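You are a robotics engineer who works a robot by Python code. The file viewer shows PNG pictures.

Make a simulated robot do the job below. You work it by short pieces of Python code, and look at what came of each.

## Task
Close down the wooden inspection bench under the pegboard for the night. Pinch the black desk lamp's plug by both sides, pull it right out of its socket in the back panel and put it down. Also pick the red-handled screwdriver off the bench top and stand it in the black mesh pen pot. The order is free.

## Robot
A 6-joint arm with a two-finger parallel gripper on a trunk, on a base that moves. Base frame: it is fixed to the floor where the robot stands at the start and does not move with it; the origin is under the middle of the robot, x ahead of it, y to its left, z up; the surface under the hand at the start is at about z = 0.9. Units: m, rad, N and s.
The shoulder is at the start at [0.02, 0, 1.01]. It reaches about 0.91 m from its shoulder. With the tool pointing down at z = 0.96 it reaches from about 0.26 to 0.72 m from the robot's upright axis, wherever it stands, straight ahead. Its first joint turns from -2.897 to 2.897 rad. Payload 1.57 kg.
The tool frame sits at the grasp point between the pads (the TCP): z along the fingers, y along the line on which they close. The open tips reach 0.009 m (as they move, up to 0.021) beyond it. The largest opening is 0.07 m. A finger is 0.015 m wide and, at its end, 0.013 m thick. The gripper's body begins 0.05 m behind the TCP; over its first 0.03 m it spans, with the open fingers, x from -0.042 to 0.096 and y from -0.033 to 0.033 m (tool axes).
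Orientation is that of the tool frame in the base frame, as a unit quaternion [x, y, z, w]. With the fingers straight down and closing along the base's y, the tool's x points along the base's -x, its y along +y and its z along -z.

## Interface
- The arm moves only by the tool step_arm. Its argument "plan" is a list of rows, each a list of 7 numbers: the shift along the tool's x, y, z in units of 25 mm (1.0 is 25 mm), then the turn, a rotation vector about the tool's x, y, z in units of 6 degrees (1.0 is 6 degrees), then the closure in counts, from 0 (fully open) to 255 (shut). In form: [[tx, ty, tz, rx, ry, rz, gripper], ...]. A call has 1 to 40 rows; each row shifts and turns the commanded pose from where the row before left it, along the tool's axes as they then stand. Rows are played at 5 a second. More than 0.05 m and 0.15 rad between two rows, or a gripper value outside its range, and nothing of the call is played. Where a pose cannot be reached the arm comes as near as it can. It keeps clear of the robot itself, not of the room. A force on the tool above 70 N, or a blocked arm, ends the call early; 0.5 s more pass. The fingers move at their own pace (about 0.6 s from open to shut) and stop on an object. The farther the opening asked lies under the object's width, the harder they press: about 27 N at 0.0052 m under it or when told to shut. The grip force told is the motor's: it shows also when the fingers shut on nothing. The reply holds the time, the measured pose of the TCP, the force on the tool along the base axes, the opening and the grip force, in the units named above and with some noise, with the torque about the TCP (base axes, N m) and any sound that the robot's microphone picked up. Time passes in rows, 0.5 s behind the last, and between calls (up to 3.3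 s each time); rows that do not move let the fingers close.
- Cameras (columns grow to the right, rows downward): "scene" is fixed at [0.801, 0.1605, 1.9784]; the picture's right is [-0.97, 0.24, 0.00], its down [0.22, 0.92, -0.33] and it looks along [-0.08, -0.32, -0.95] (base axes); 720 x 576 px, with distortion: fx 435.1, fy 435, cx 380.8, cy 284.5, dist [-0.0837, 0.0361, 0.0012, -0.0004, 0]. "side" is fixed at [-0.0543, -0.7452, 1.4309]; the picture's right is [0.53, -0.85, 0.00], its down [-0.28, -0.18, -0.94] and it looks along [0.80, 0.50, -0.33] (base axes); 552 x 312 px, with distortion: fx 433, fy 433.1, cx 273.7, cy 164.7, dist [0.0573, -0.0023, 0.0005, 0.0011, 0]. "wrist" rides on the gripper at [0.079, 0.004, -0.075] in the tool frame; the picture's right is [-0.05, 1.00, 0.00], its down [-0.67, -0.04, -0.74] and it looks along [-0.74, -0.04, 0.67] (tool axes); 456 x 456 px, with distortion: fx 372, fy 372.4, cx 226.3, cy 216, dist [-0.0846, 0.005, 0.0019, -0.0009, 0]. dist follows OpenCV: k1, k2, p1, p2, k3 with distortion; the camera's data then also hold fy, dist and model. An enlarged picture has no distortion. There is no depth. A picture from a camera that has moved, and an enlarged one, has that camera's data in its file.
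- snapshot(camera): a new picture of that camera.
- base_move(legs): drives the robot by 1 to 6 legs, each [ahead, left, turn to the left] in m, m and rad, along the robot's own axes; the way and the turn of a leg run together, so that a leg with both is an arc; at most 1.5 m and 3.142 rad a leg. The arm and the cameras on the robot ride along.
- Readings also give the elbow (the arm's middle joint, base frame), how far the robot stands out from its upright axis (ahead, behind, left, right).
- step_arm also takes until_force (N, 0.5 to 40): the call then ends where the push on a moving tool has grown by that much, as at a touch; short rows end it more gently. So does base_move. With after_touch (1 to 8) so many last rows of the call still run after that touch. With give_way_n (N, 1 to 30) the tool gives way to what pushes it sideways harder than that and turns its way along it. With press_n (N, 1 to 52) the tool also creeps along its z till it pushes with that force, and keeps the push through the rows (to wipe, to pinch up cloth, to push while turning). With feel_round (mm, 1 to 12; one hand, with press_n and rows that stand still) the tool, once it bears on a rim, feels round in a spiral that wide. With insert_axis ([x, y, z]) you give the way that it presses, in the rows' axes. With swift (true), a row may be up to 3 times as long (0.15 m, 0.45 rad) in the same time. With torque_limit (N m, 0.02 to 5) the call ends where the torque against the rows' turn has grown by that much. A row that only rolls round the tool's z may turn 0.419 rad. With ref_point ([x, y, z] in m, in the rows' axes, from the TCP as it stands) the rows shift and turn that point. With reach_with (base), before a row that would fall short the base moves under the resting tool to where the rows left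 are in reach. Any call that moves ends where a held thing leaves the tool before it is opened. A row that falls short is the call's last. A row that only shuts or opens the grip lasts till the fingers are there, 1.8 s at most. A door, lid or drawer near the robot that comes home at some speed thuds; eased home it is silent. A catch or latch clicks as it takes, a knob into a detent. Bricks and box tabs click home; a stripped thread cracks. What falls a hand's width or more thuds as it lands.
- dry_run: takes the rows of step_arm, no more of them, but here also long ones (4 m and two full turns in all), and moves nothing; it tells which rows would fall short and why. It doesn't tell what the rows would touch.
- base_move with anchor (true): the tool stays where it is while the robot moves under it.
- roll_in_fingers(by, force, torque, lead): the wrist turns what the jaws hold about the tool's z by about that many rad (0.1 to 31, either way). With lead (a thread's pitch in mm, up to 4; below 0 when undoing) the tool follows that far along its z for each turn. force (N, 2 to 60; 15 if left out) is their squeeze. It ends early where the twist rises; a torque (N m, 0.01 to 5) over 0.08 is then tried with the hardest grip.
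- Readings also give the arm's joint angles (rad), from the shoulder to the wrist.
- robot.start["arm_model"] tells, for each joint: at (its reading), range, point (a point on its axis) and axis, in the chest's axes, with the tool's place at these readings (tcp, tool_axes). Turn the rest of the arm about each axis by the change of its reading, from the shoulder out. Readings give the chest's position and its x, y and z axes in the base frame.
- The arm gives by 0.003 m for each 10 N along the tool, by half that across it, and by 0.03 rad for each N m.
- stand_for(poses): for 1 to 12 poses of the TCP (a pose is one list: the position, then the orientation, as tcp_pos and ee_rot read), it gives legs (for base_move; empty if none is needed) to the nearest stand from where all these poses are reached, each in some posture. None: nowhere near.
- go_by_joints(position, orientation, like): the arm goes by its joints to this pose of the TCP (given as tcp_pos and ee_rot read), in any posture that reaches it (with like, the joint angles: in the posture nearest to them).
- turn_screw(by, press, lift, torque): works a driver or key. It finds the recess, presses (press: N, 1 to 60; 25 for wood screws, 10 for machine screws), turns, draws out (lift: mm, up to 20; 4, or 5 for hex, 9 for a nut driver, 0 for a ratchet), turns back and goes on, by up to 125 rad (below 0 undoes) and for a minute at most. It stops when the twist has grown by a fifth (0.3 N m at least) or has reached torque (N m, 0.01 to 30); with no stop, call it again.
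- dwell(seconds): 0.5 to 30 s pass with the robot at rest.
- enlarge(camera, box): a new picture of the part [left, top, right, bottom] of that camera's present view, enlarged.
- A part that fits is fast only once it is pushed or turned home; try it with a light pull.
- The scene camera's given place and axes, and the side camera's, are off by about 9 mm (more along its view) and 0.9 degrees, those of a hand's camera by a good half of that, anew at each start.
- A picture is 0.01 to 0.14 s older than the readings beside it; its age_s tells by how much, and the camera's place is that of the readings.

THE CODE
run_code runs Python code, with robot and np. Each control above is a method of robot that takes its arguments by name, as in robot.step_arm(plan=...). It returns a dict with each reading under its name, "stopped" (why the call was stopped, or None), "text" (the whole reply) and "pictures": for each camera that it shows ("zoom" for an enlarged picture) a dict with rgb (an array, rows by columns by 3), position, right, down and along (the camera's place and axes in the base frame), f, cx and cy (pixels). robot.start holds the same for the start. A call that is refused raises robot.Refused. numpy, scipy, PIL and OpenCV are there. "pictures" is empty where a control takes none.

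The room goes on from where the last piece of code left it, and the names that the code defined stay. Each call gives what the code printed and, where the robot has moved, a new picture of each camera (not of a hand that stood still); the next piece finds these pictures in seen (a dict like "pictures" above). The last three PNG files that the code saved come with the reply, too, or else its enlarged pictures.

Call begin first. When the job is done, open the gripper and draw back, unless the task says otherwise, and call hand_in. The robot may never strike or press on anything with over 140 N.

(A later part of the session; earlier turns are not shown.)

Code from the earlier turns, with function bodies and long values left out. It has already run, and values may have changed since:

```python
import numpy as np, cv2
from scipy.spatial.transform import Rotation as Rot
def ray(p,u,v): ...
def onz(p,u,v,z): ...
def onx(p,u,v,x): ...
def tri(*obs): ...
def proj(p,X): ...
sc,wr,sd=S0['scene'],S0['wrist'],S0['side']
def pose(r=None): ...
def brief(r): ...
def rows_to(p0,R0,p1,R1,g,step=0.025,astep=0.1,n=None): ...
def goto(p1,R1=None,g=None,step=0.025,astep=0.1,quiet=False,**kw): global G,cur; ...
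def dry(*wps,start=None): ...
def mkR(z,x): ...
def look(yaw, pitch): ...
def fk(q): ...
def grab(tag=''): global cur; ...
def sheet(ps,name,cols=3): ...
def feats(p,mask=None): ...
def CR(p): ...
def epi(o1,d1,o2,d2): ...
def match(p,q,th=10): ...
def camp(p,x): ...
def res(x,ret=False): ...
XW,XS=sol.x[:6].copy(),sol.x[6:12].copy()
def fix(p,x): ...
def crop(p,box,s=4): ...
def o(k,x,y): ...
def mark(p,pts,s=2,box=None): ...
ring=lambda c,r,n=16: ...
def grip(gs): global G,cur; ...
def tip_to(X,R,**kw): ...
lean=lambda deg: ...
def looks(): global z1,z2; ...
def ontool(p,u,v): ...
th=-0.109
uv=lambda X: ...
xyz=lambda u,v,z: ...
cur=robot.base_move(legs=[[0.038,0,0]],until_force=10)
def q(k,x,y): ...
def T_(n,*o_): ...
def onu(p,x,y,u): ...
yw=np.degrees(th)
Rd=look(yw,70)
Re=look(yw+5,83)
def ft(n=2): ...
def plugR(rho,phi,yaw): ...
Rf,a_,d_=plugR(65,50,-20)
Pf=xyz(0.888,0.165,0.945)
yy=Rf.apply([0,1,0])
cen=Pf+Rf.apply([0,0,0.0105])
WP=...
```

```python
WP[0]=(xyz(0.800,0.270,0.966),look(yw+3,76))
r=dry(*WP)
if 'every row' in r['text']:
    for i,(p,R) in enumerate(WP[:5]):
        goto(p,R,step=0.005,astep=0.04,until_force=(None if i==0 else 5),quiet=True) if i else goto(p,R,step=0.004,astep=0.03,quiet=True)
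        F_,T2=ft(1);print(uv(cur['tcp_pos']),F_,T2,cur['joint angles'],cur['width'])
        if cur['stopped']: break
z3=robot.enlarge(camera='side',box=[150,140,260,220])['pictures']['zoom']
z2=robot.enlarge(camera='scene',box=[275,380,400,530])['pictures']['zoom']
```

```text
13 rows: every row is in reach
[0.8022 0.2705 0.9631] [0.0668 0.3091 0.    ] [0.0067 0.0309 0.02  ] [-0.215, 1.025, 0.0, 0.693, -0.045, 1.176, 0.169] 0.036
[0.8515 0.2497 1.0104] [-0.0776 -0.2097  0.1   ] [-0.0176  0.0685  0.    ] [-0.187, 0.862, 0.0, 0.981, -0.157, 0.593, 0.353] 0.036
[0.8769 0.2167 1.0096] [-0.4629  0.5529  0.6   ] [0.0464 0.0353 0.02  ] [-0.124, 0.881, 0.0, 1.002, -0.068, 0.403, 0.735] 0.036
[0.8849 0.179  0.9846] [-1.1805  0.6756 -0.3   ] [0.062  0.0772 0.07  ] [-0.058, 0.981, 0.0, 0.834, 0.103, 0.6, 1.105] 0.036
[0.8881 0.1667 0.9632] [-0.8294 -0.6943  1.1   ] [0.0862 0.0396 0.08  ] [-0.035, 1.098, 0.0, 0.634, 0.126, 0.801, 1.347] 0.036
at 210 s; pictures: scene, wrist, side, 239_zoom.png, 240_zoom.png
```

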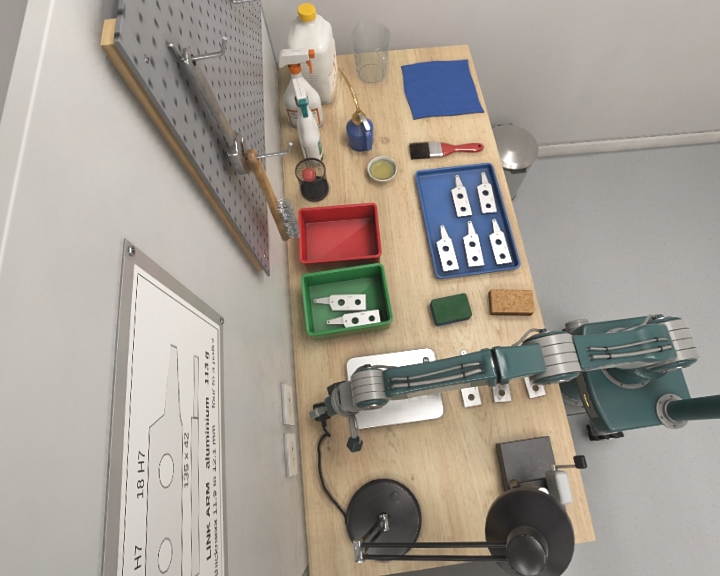

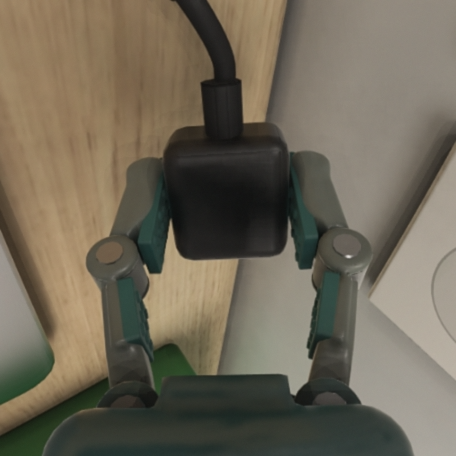

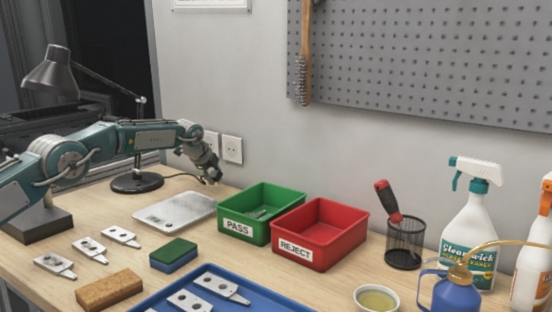

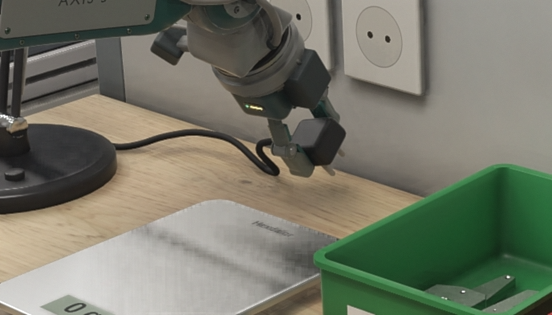

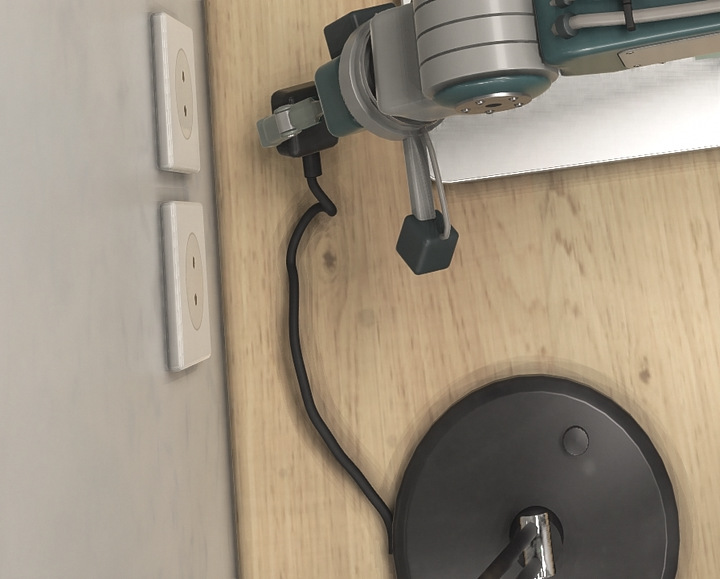

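```python
for w in [(0.889,0.148,0.958),(0.889,0.146,0.948),(0.889,0.146,0.943),(0.889,0.146,0.939)]:
    goto(xyz(*w),Rf,step=0.003 if w[2]>0.95 else 0.001,until_force=3,quiet=True)
    F_,T2=ft();print(uv(cur['tcp_pos']),F_,T2)
    if cur['stopped'] or F_[2]>3: break
z3=robot.enlarge(camera='side',box=[175,160,245,210])['pictures']['zoom']
z2=robot.enlarge(camera='scene',box=[275,370,400,530])['pictures']['zoom']
```

```text
[0.8897 0.1489 0.9594] [-0.7433  1.2767 -0.15  ] [ 0.0458 -0.005   0.05  ]
[0.8899 0.1464 0.9466] [-1.0818  0.2337  0.4   ] [0.0928 0.0252 0.06  ]
[0.8885 0.1449 0.944 ] [-1.1432 -0.1251  1.35  ] [0.0729 0.0231 0.09  ]
[0.8891 0.1479 0.9388] [-1.8343 -0.7037  1.6   ] [ 0.1215 -0.0068  0.135 ]
at 222 s; pictures: scene, wrist, side, 254_zoom.png, 255_zoom.png
```

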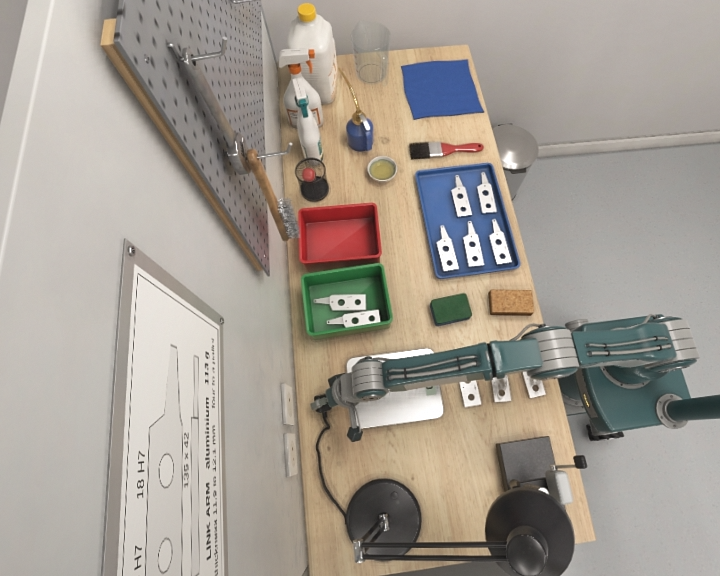

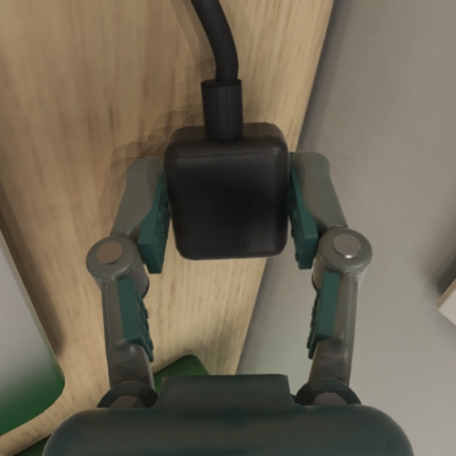

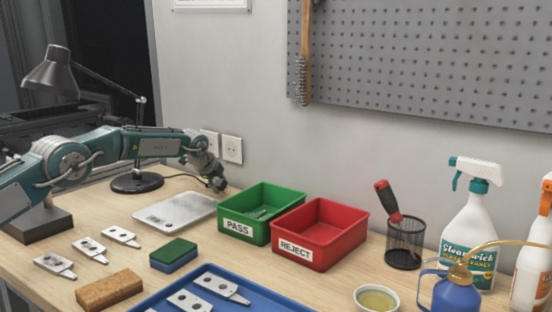

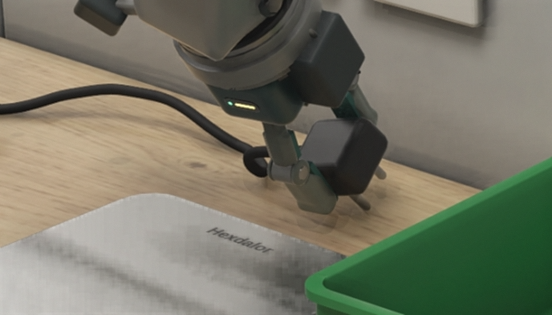

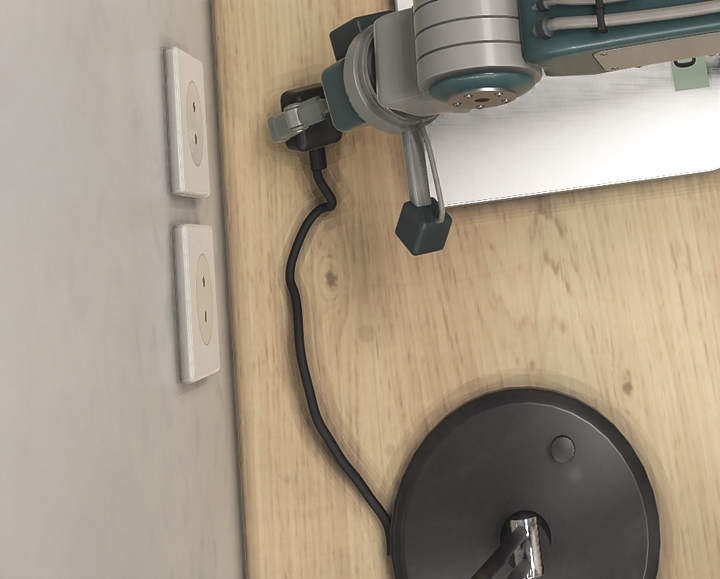

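```python
grip([140]*3+[128]*4)
grip([114]*4+[100]*3+[86]*3)
z3=robot.enlarge(camera='side',box=[175,160,245,210])['pictures']['zoom']
z2=robot.enlarge(camera='scene',box=[275,370,400,530])['pictures']['zoom']
```

```text
stopped None | time_s 224.0 | tcp_pos [0.8993, 0.0505, 0.939] | ee_rot [0.641, 0.704, 0.221, 0.212] | force [1.2, 0.7, 3.4] | torque [0.01, -0.1, 0.04] | width 0.036 | gripper_force 3.6 | joint angles [-0.009, 1.103, 0.0, 0.691, 0.148, 0.735, 1.297] | elbow [0.4315, 0.0786, 1.1355] | robot x, y, heading [0.0706, 0.1168, -0.113] | 
  >> ['mean force: [-0.53, 0.28, 2.48]', "joints allow a turn about the tool's z of: [1.571, -4.189]"]
stopped None | time_s 226.2 | tcp_pos [0.8982, 0.0486, 0.938] | ee_rot [0.645, 0.7, 0.223, 0.211] | force [0.2, 0.2, 0.2] | torque [0.02, -0.02, -0.02] | width 0.046 | gripper_force 0.0 | joint angles [-0.009, 1.1, 0.0, 0.702, 0.148, 0.726, 1.304] | elbow [0.4305, 0.0763, 1.1396] | robot x, y, heading [0.0706, 0.1167, -0.113] | 
  >> ['mean force: [0.25, -0.07, 0.82]', "joints allow a turn about the tool's z of: [1.571, -4.189]"]
at 226 s; pictures: scene, wrist, side, 259_zoom.png, 260_zoom.png
```

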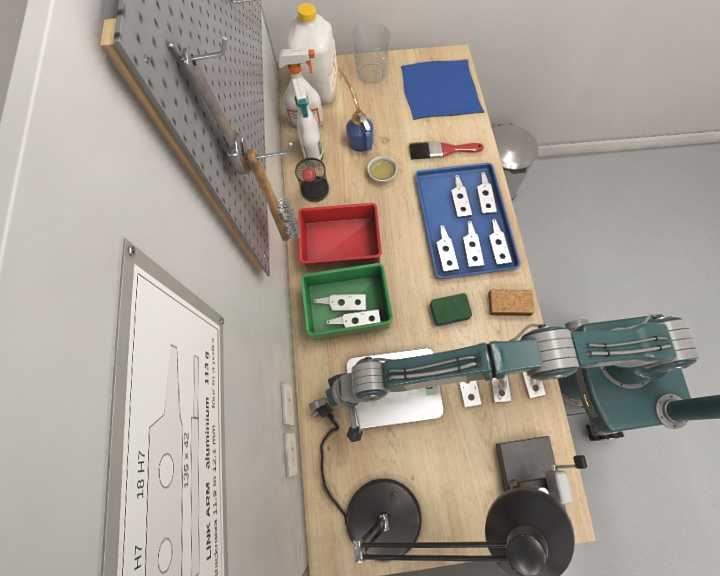

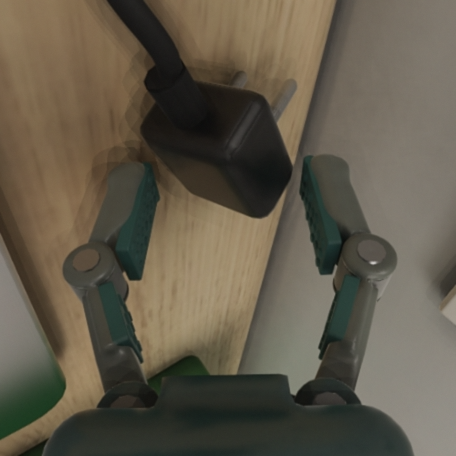

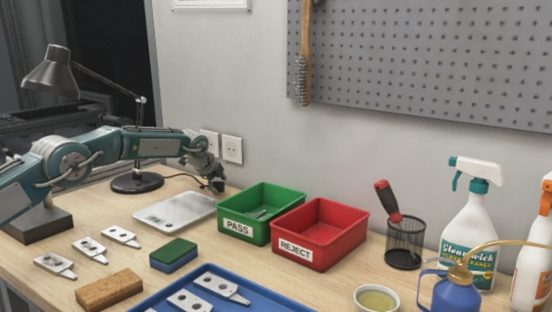

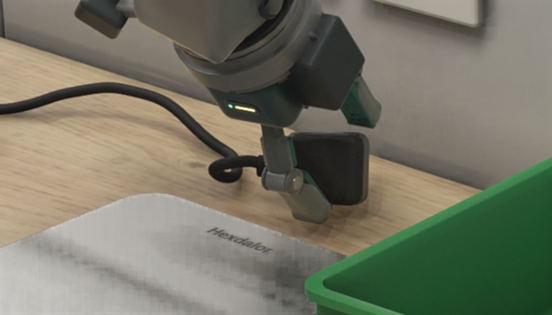

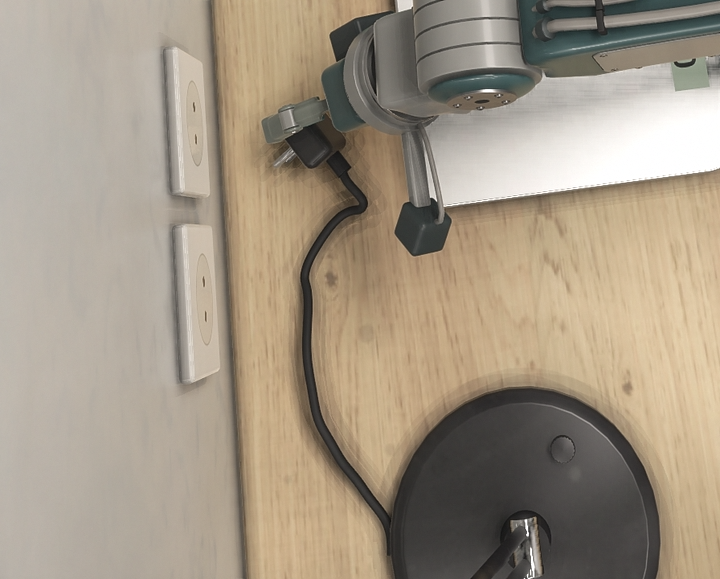

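```python
p_,R_=pose()
goto(p_+R_.apply([0,0,-0.07]),R_,step=0.006,until_force=4,quiet=True)
goto(xyz(0.76,0.14,1.08),look(yw,68),g=0,step=0.012,astep=0.07,quiet=True)
E1=fix(grab(),XW)
goto(xyz(0.45,0.06,1.2),look(yw,78),step=0.02)
cur=robot.dwell(seconds=3)
z3=robot.enlarge(camera='side',box=[170,115,270,215])['pictures']['zoom']
z2=robot.enlarge(camera='scene',box=[275,370,400,530])['pictures']['zoom']
z4=robot.enlarge(camera='side',box=[340,160,470,280])['pictures']['zoom']
sN=robot.snapshot(camera='scene')['pictures']['scene']
dif=np.clip(np.abs(cv2.GaussianBlur(sN['rgb'],(3,3),0).astype(int)-cv2.GaussianBlur(sc['rgb'],(3,3),0).astype(int))*3,0,255)
sheet([sN['rgb'],dif],'s10.png',2)
sheet([z3['rgb'],z4['rgb']],'s11.png',2)
sheet([cv2.resize(E1['rgb'],(579,579)),z2['rgb'][:,:579]],'s12.png',2)
```

```text
stopped None | time_s 239.0 | tcp_pos [0.4527, 0.0102, 1.1986] | ee_rot [0.053, 0.993, -0.003, 0.107] | force [1.2, -0.4, -0.3] | torque [0.04, -0.01, -0.01] | width 0.0703 | gripper_force 0.0 | joint angles [0.195, -0.171, 0.0, 1.81, 0.051, 1.293, -0.211] | elbow [0.0726, 0.1205, 1.3743] | robot x, y, heading [0.0705, 0.1167, -0.113] | 
  >> ["joints allow a turn about the tool's z of: [3.142, -2.793]"]
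at 242 s; pictures: scene, wrist, side, s10.png, s11.png, s12.png
```

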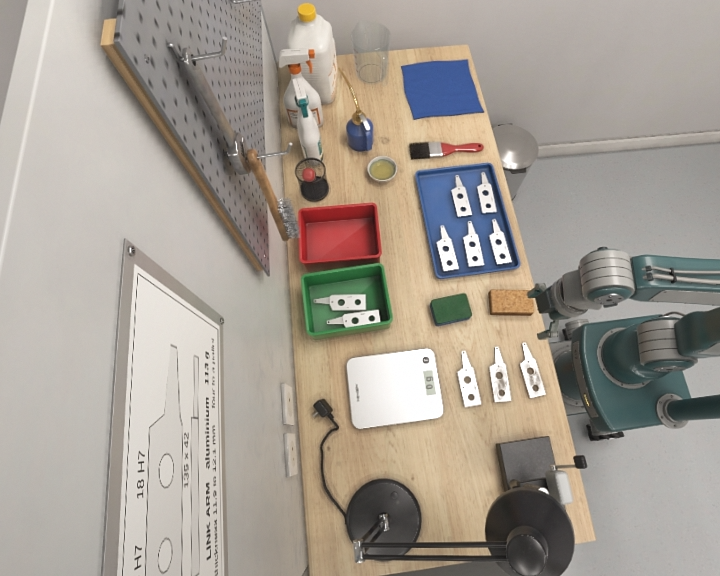

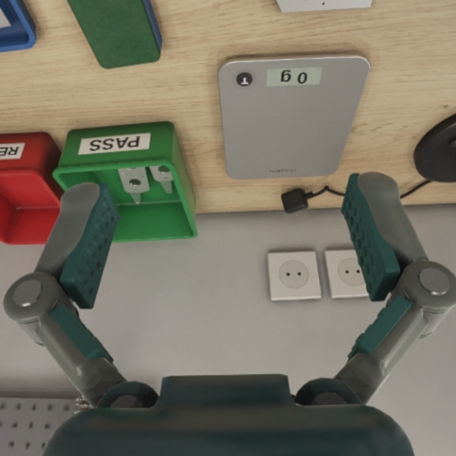

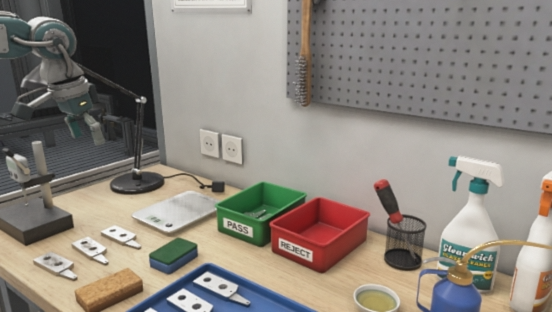

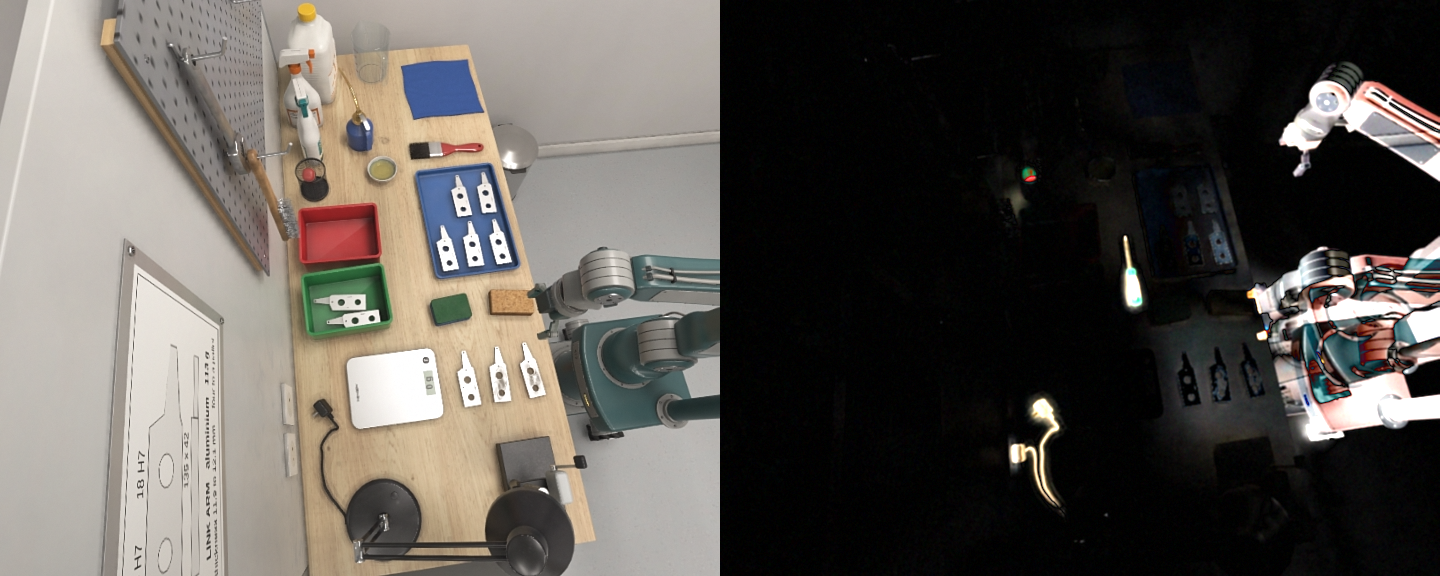

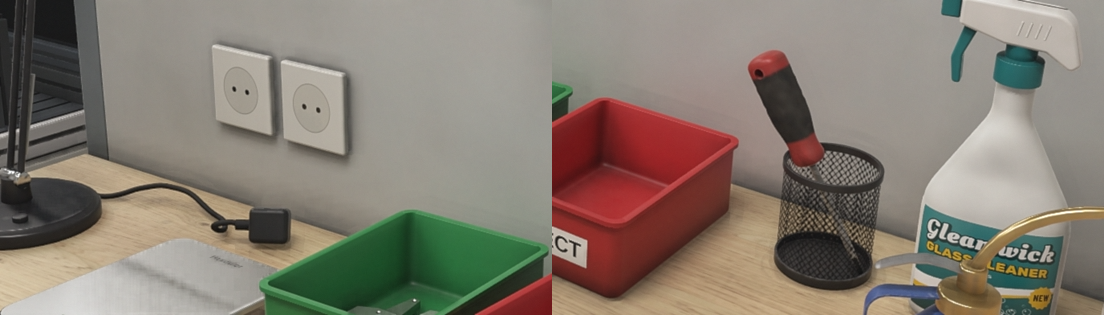

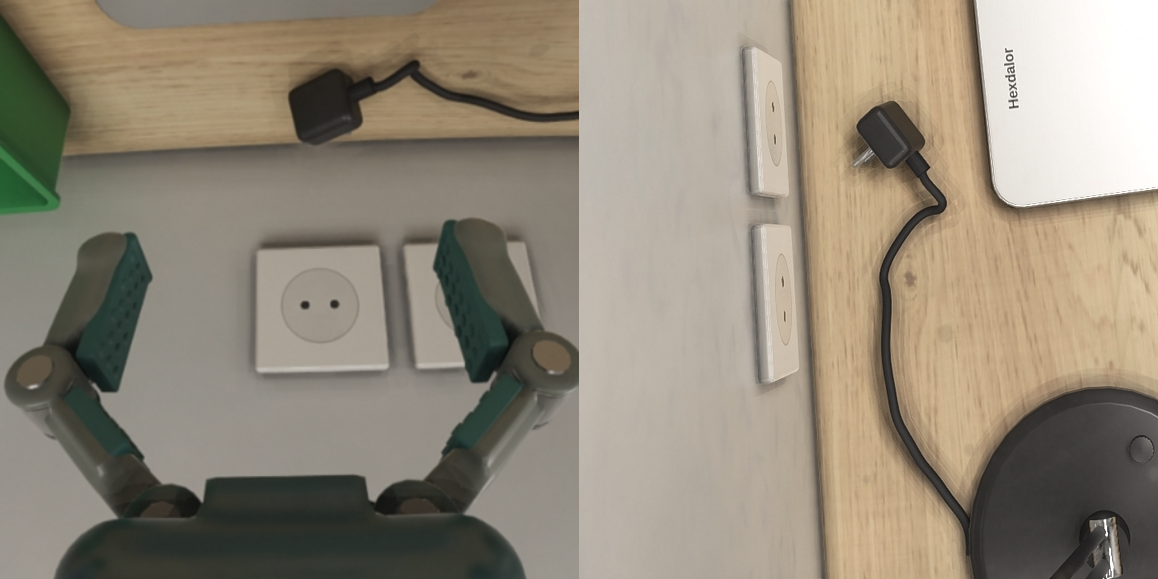

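Request:
hand_in()

```text
Handed in.
```

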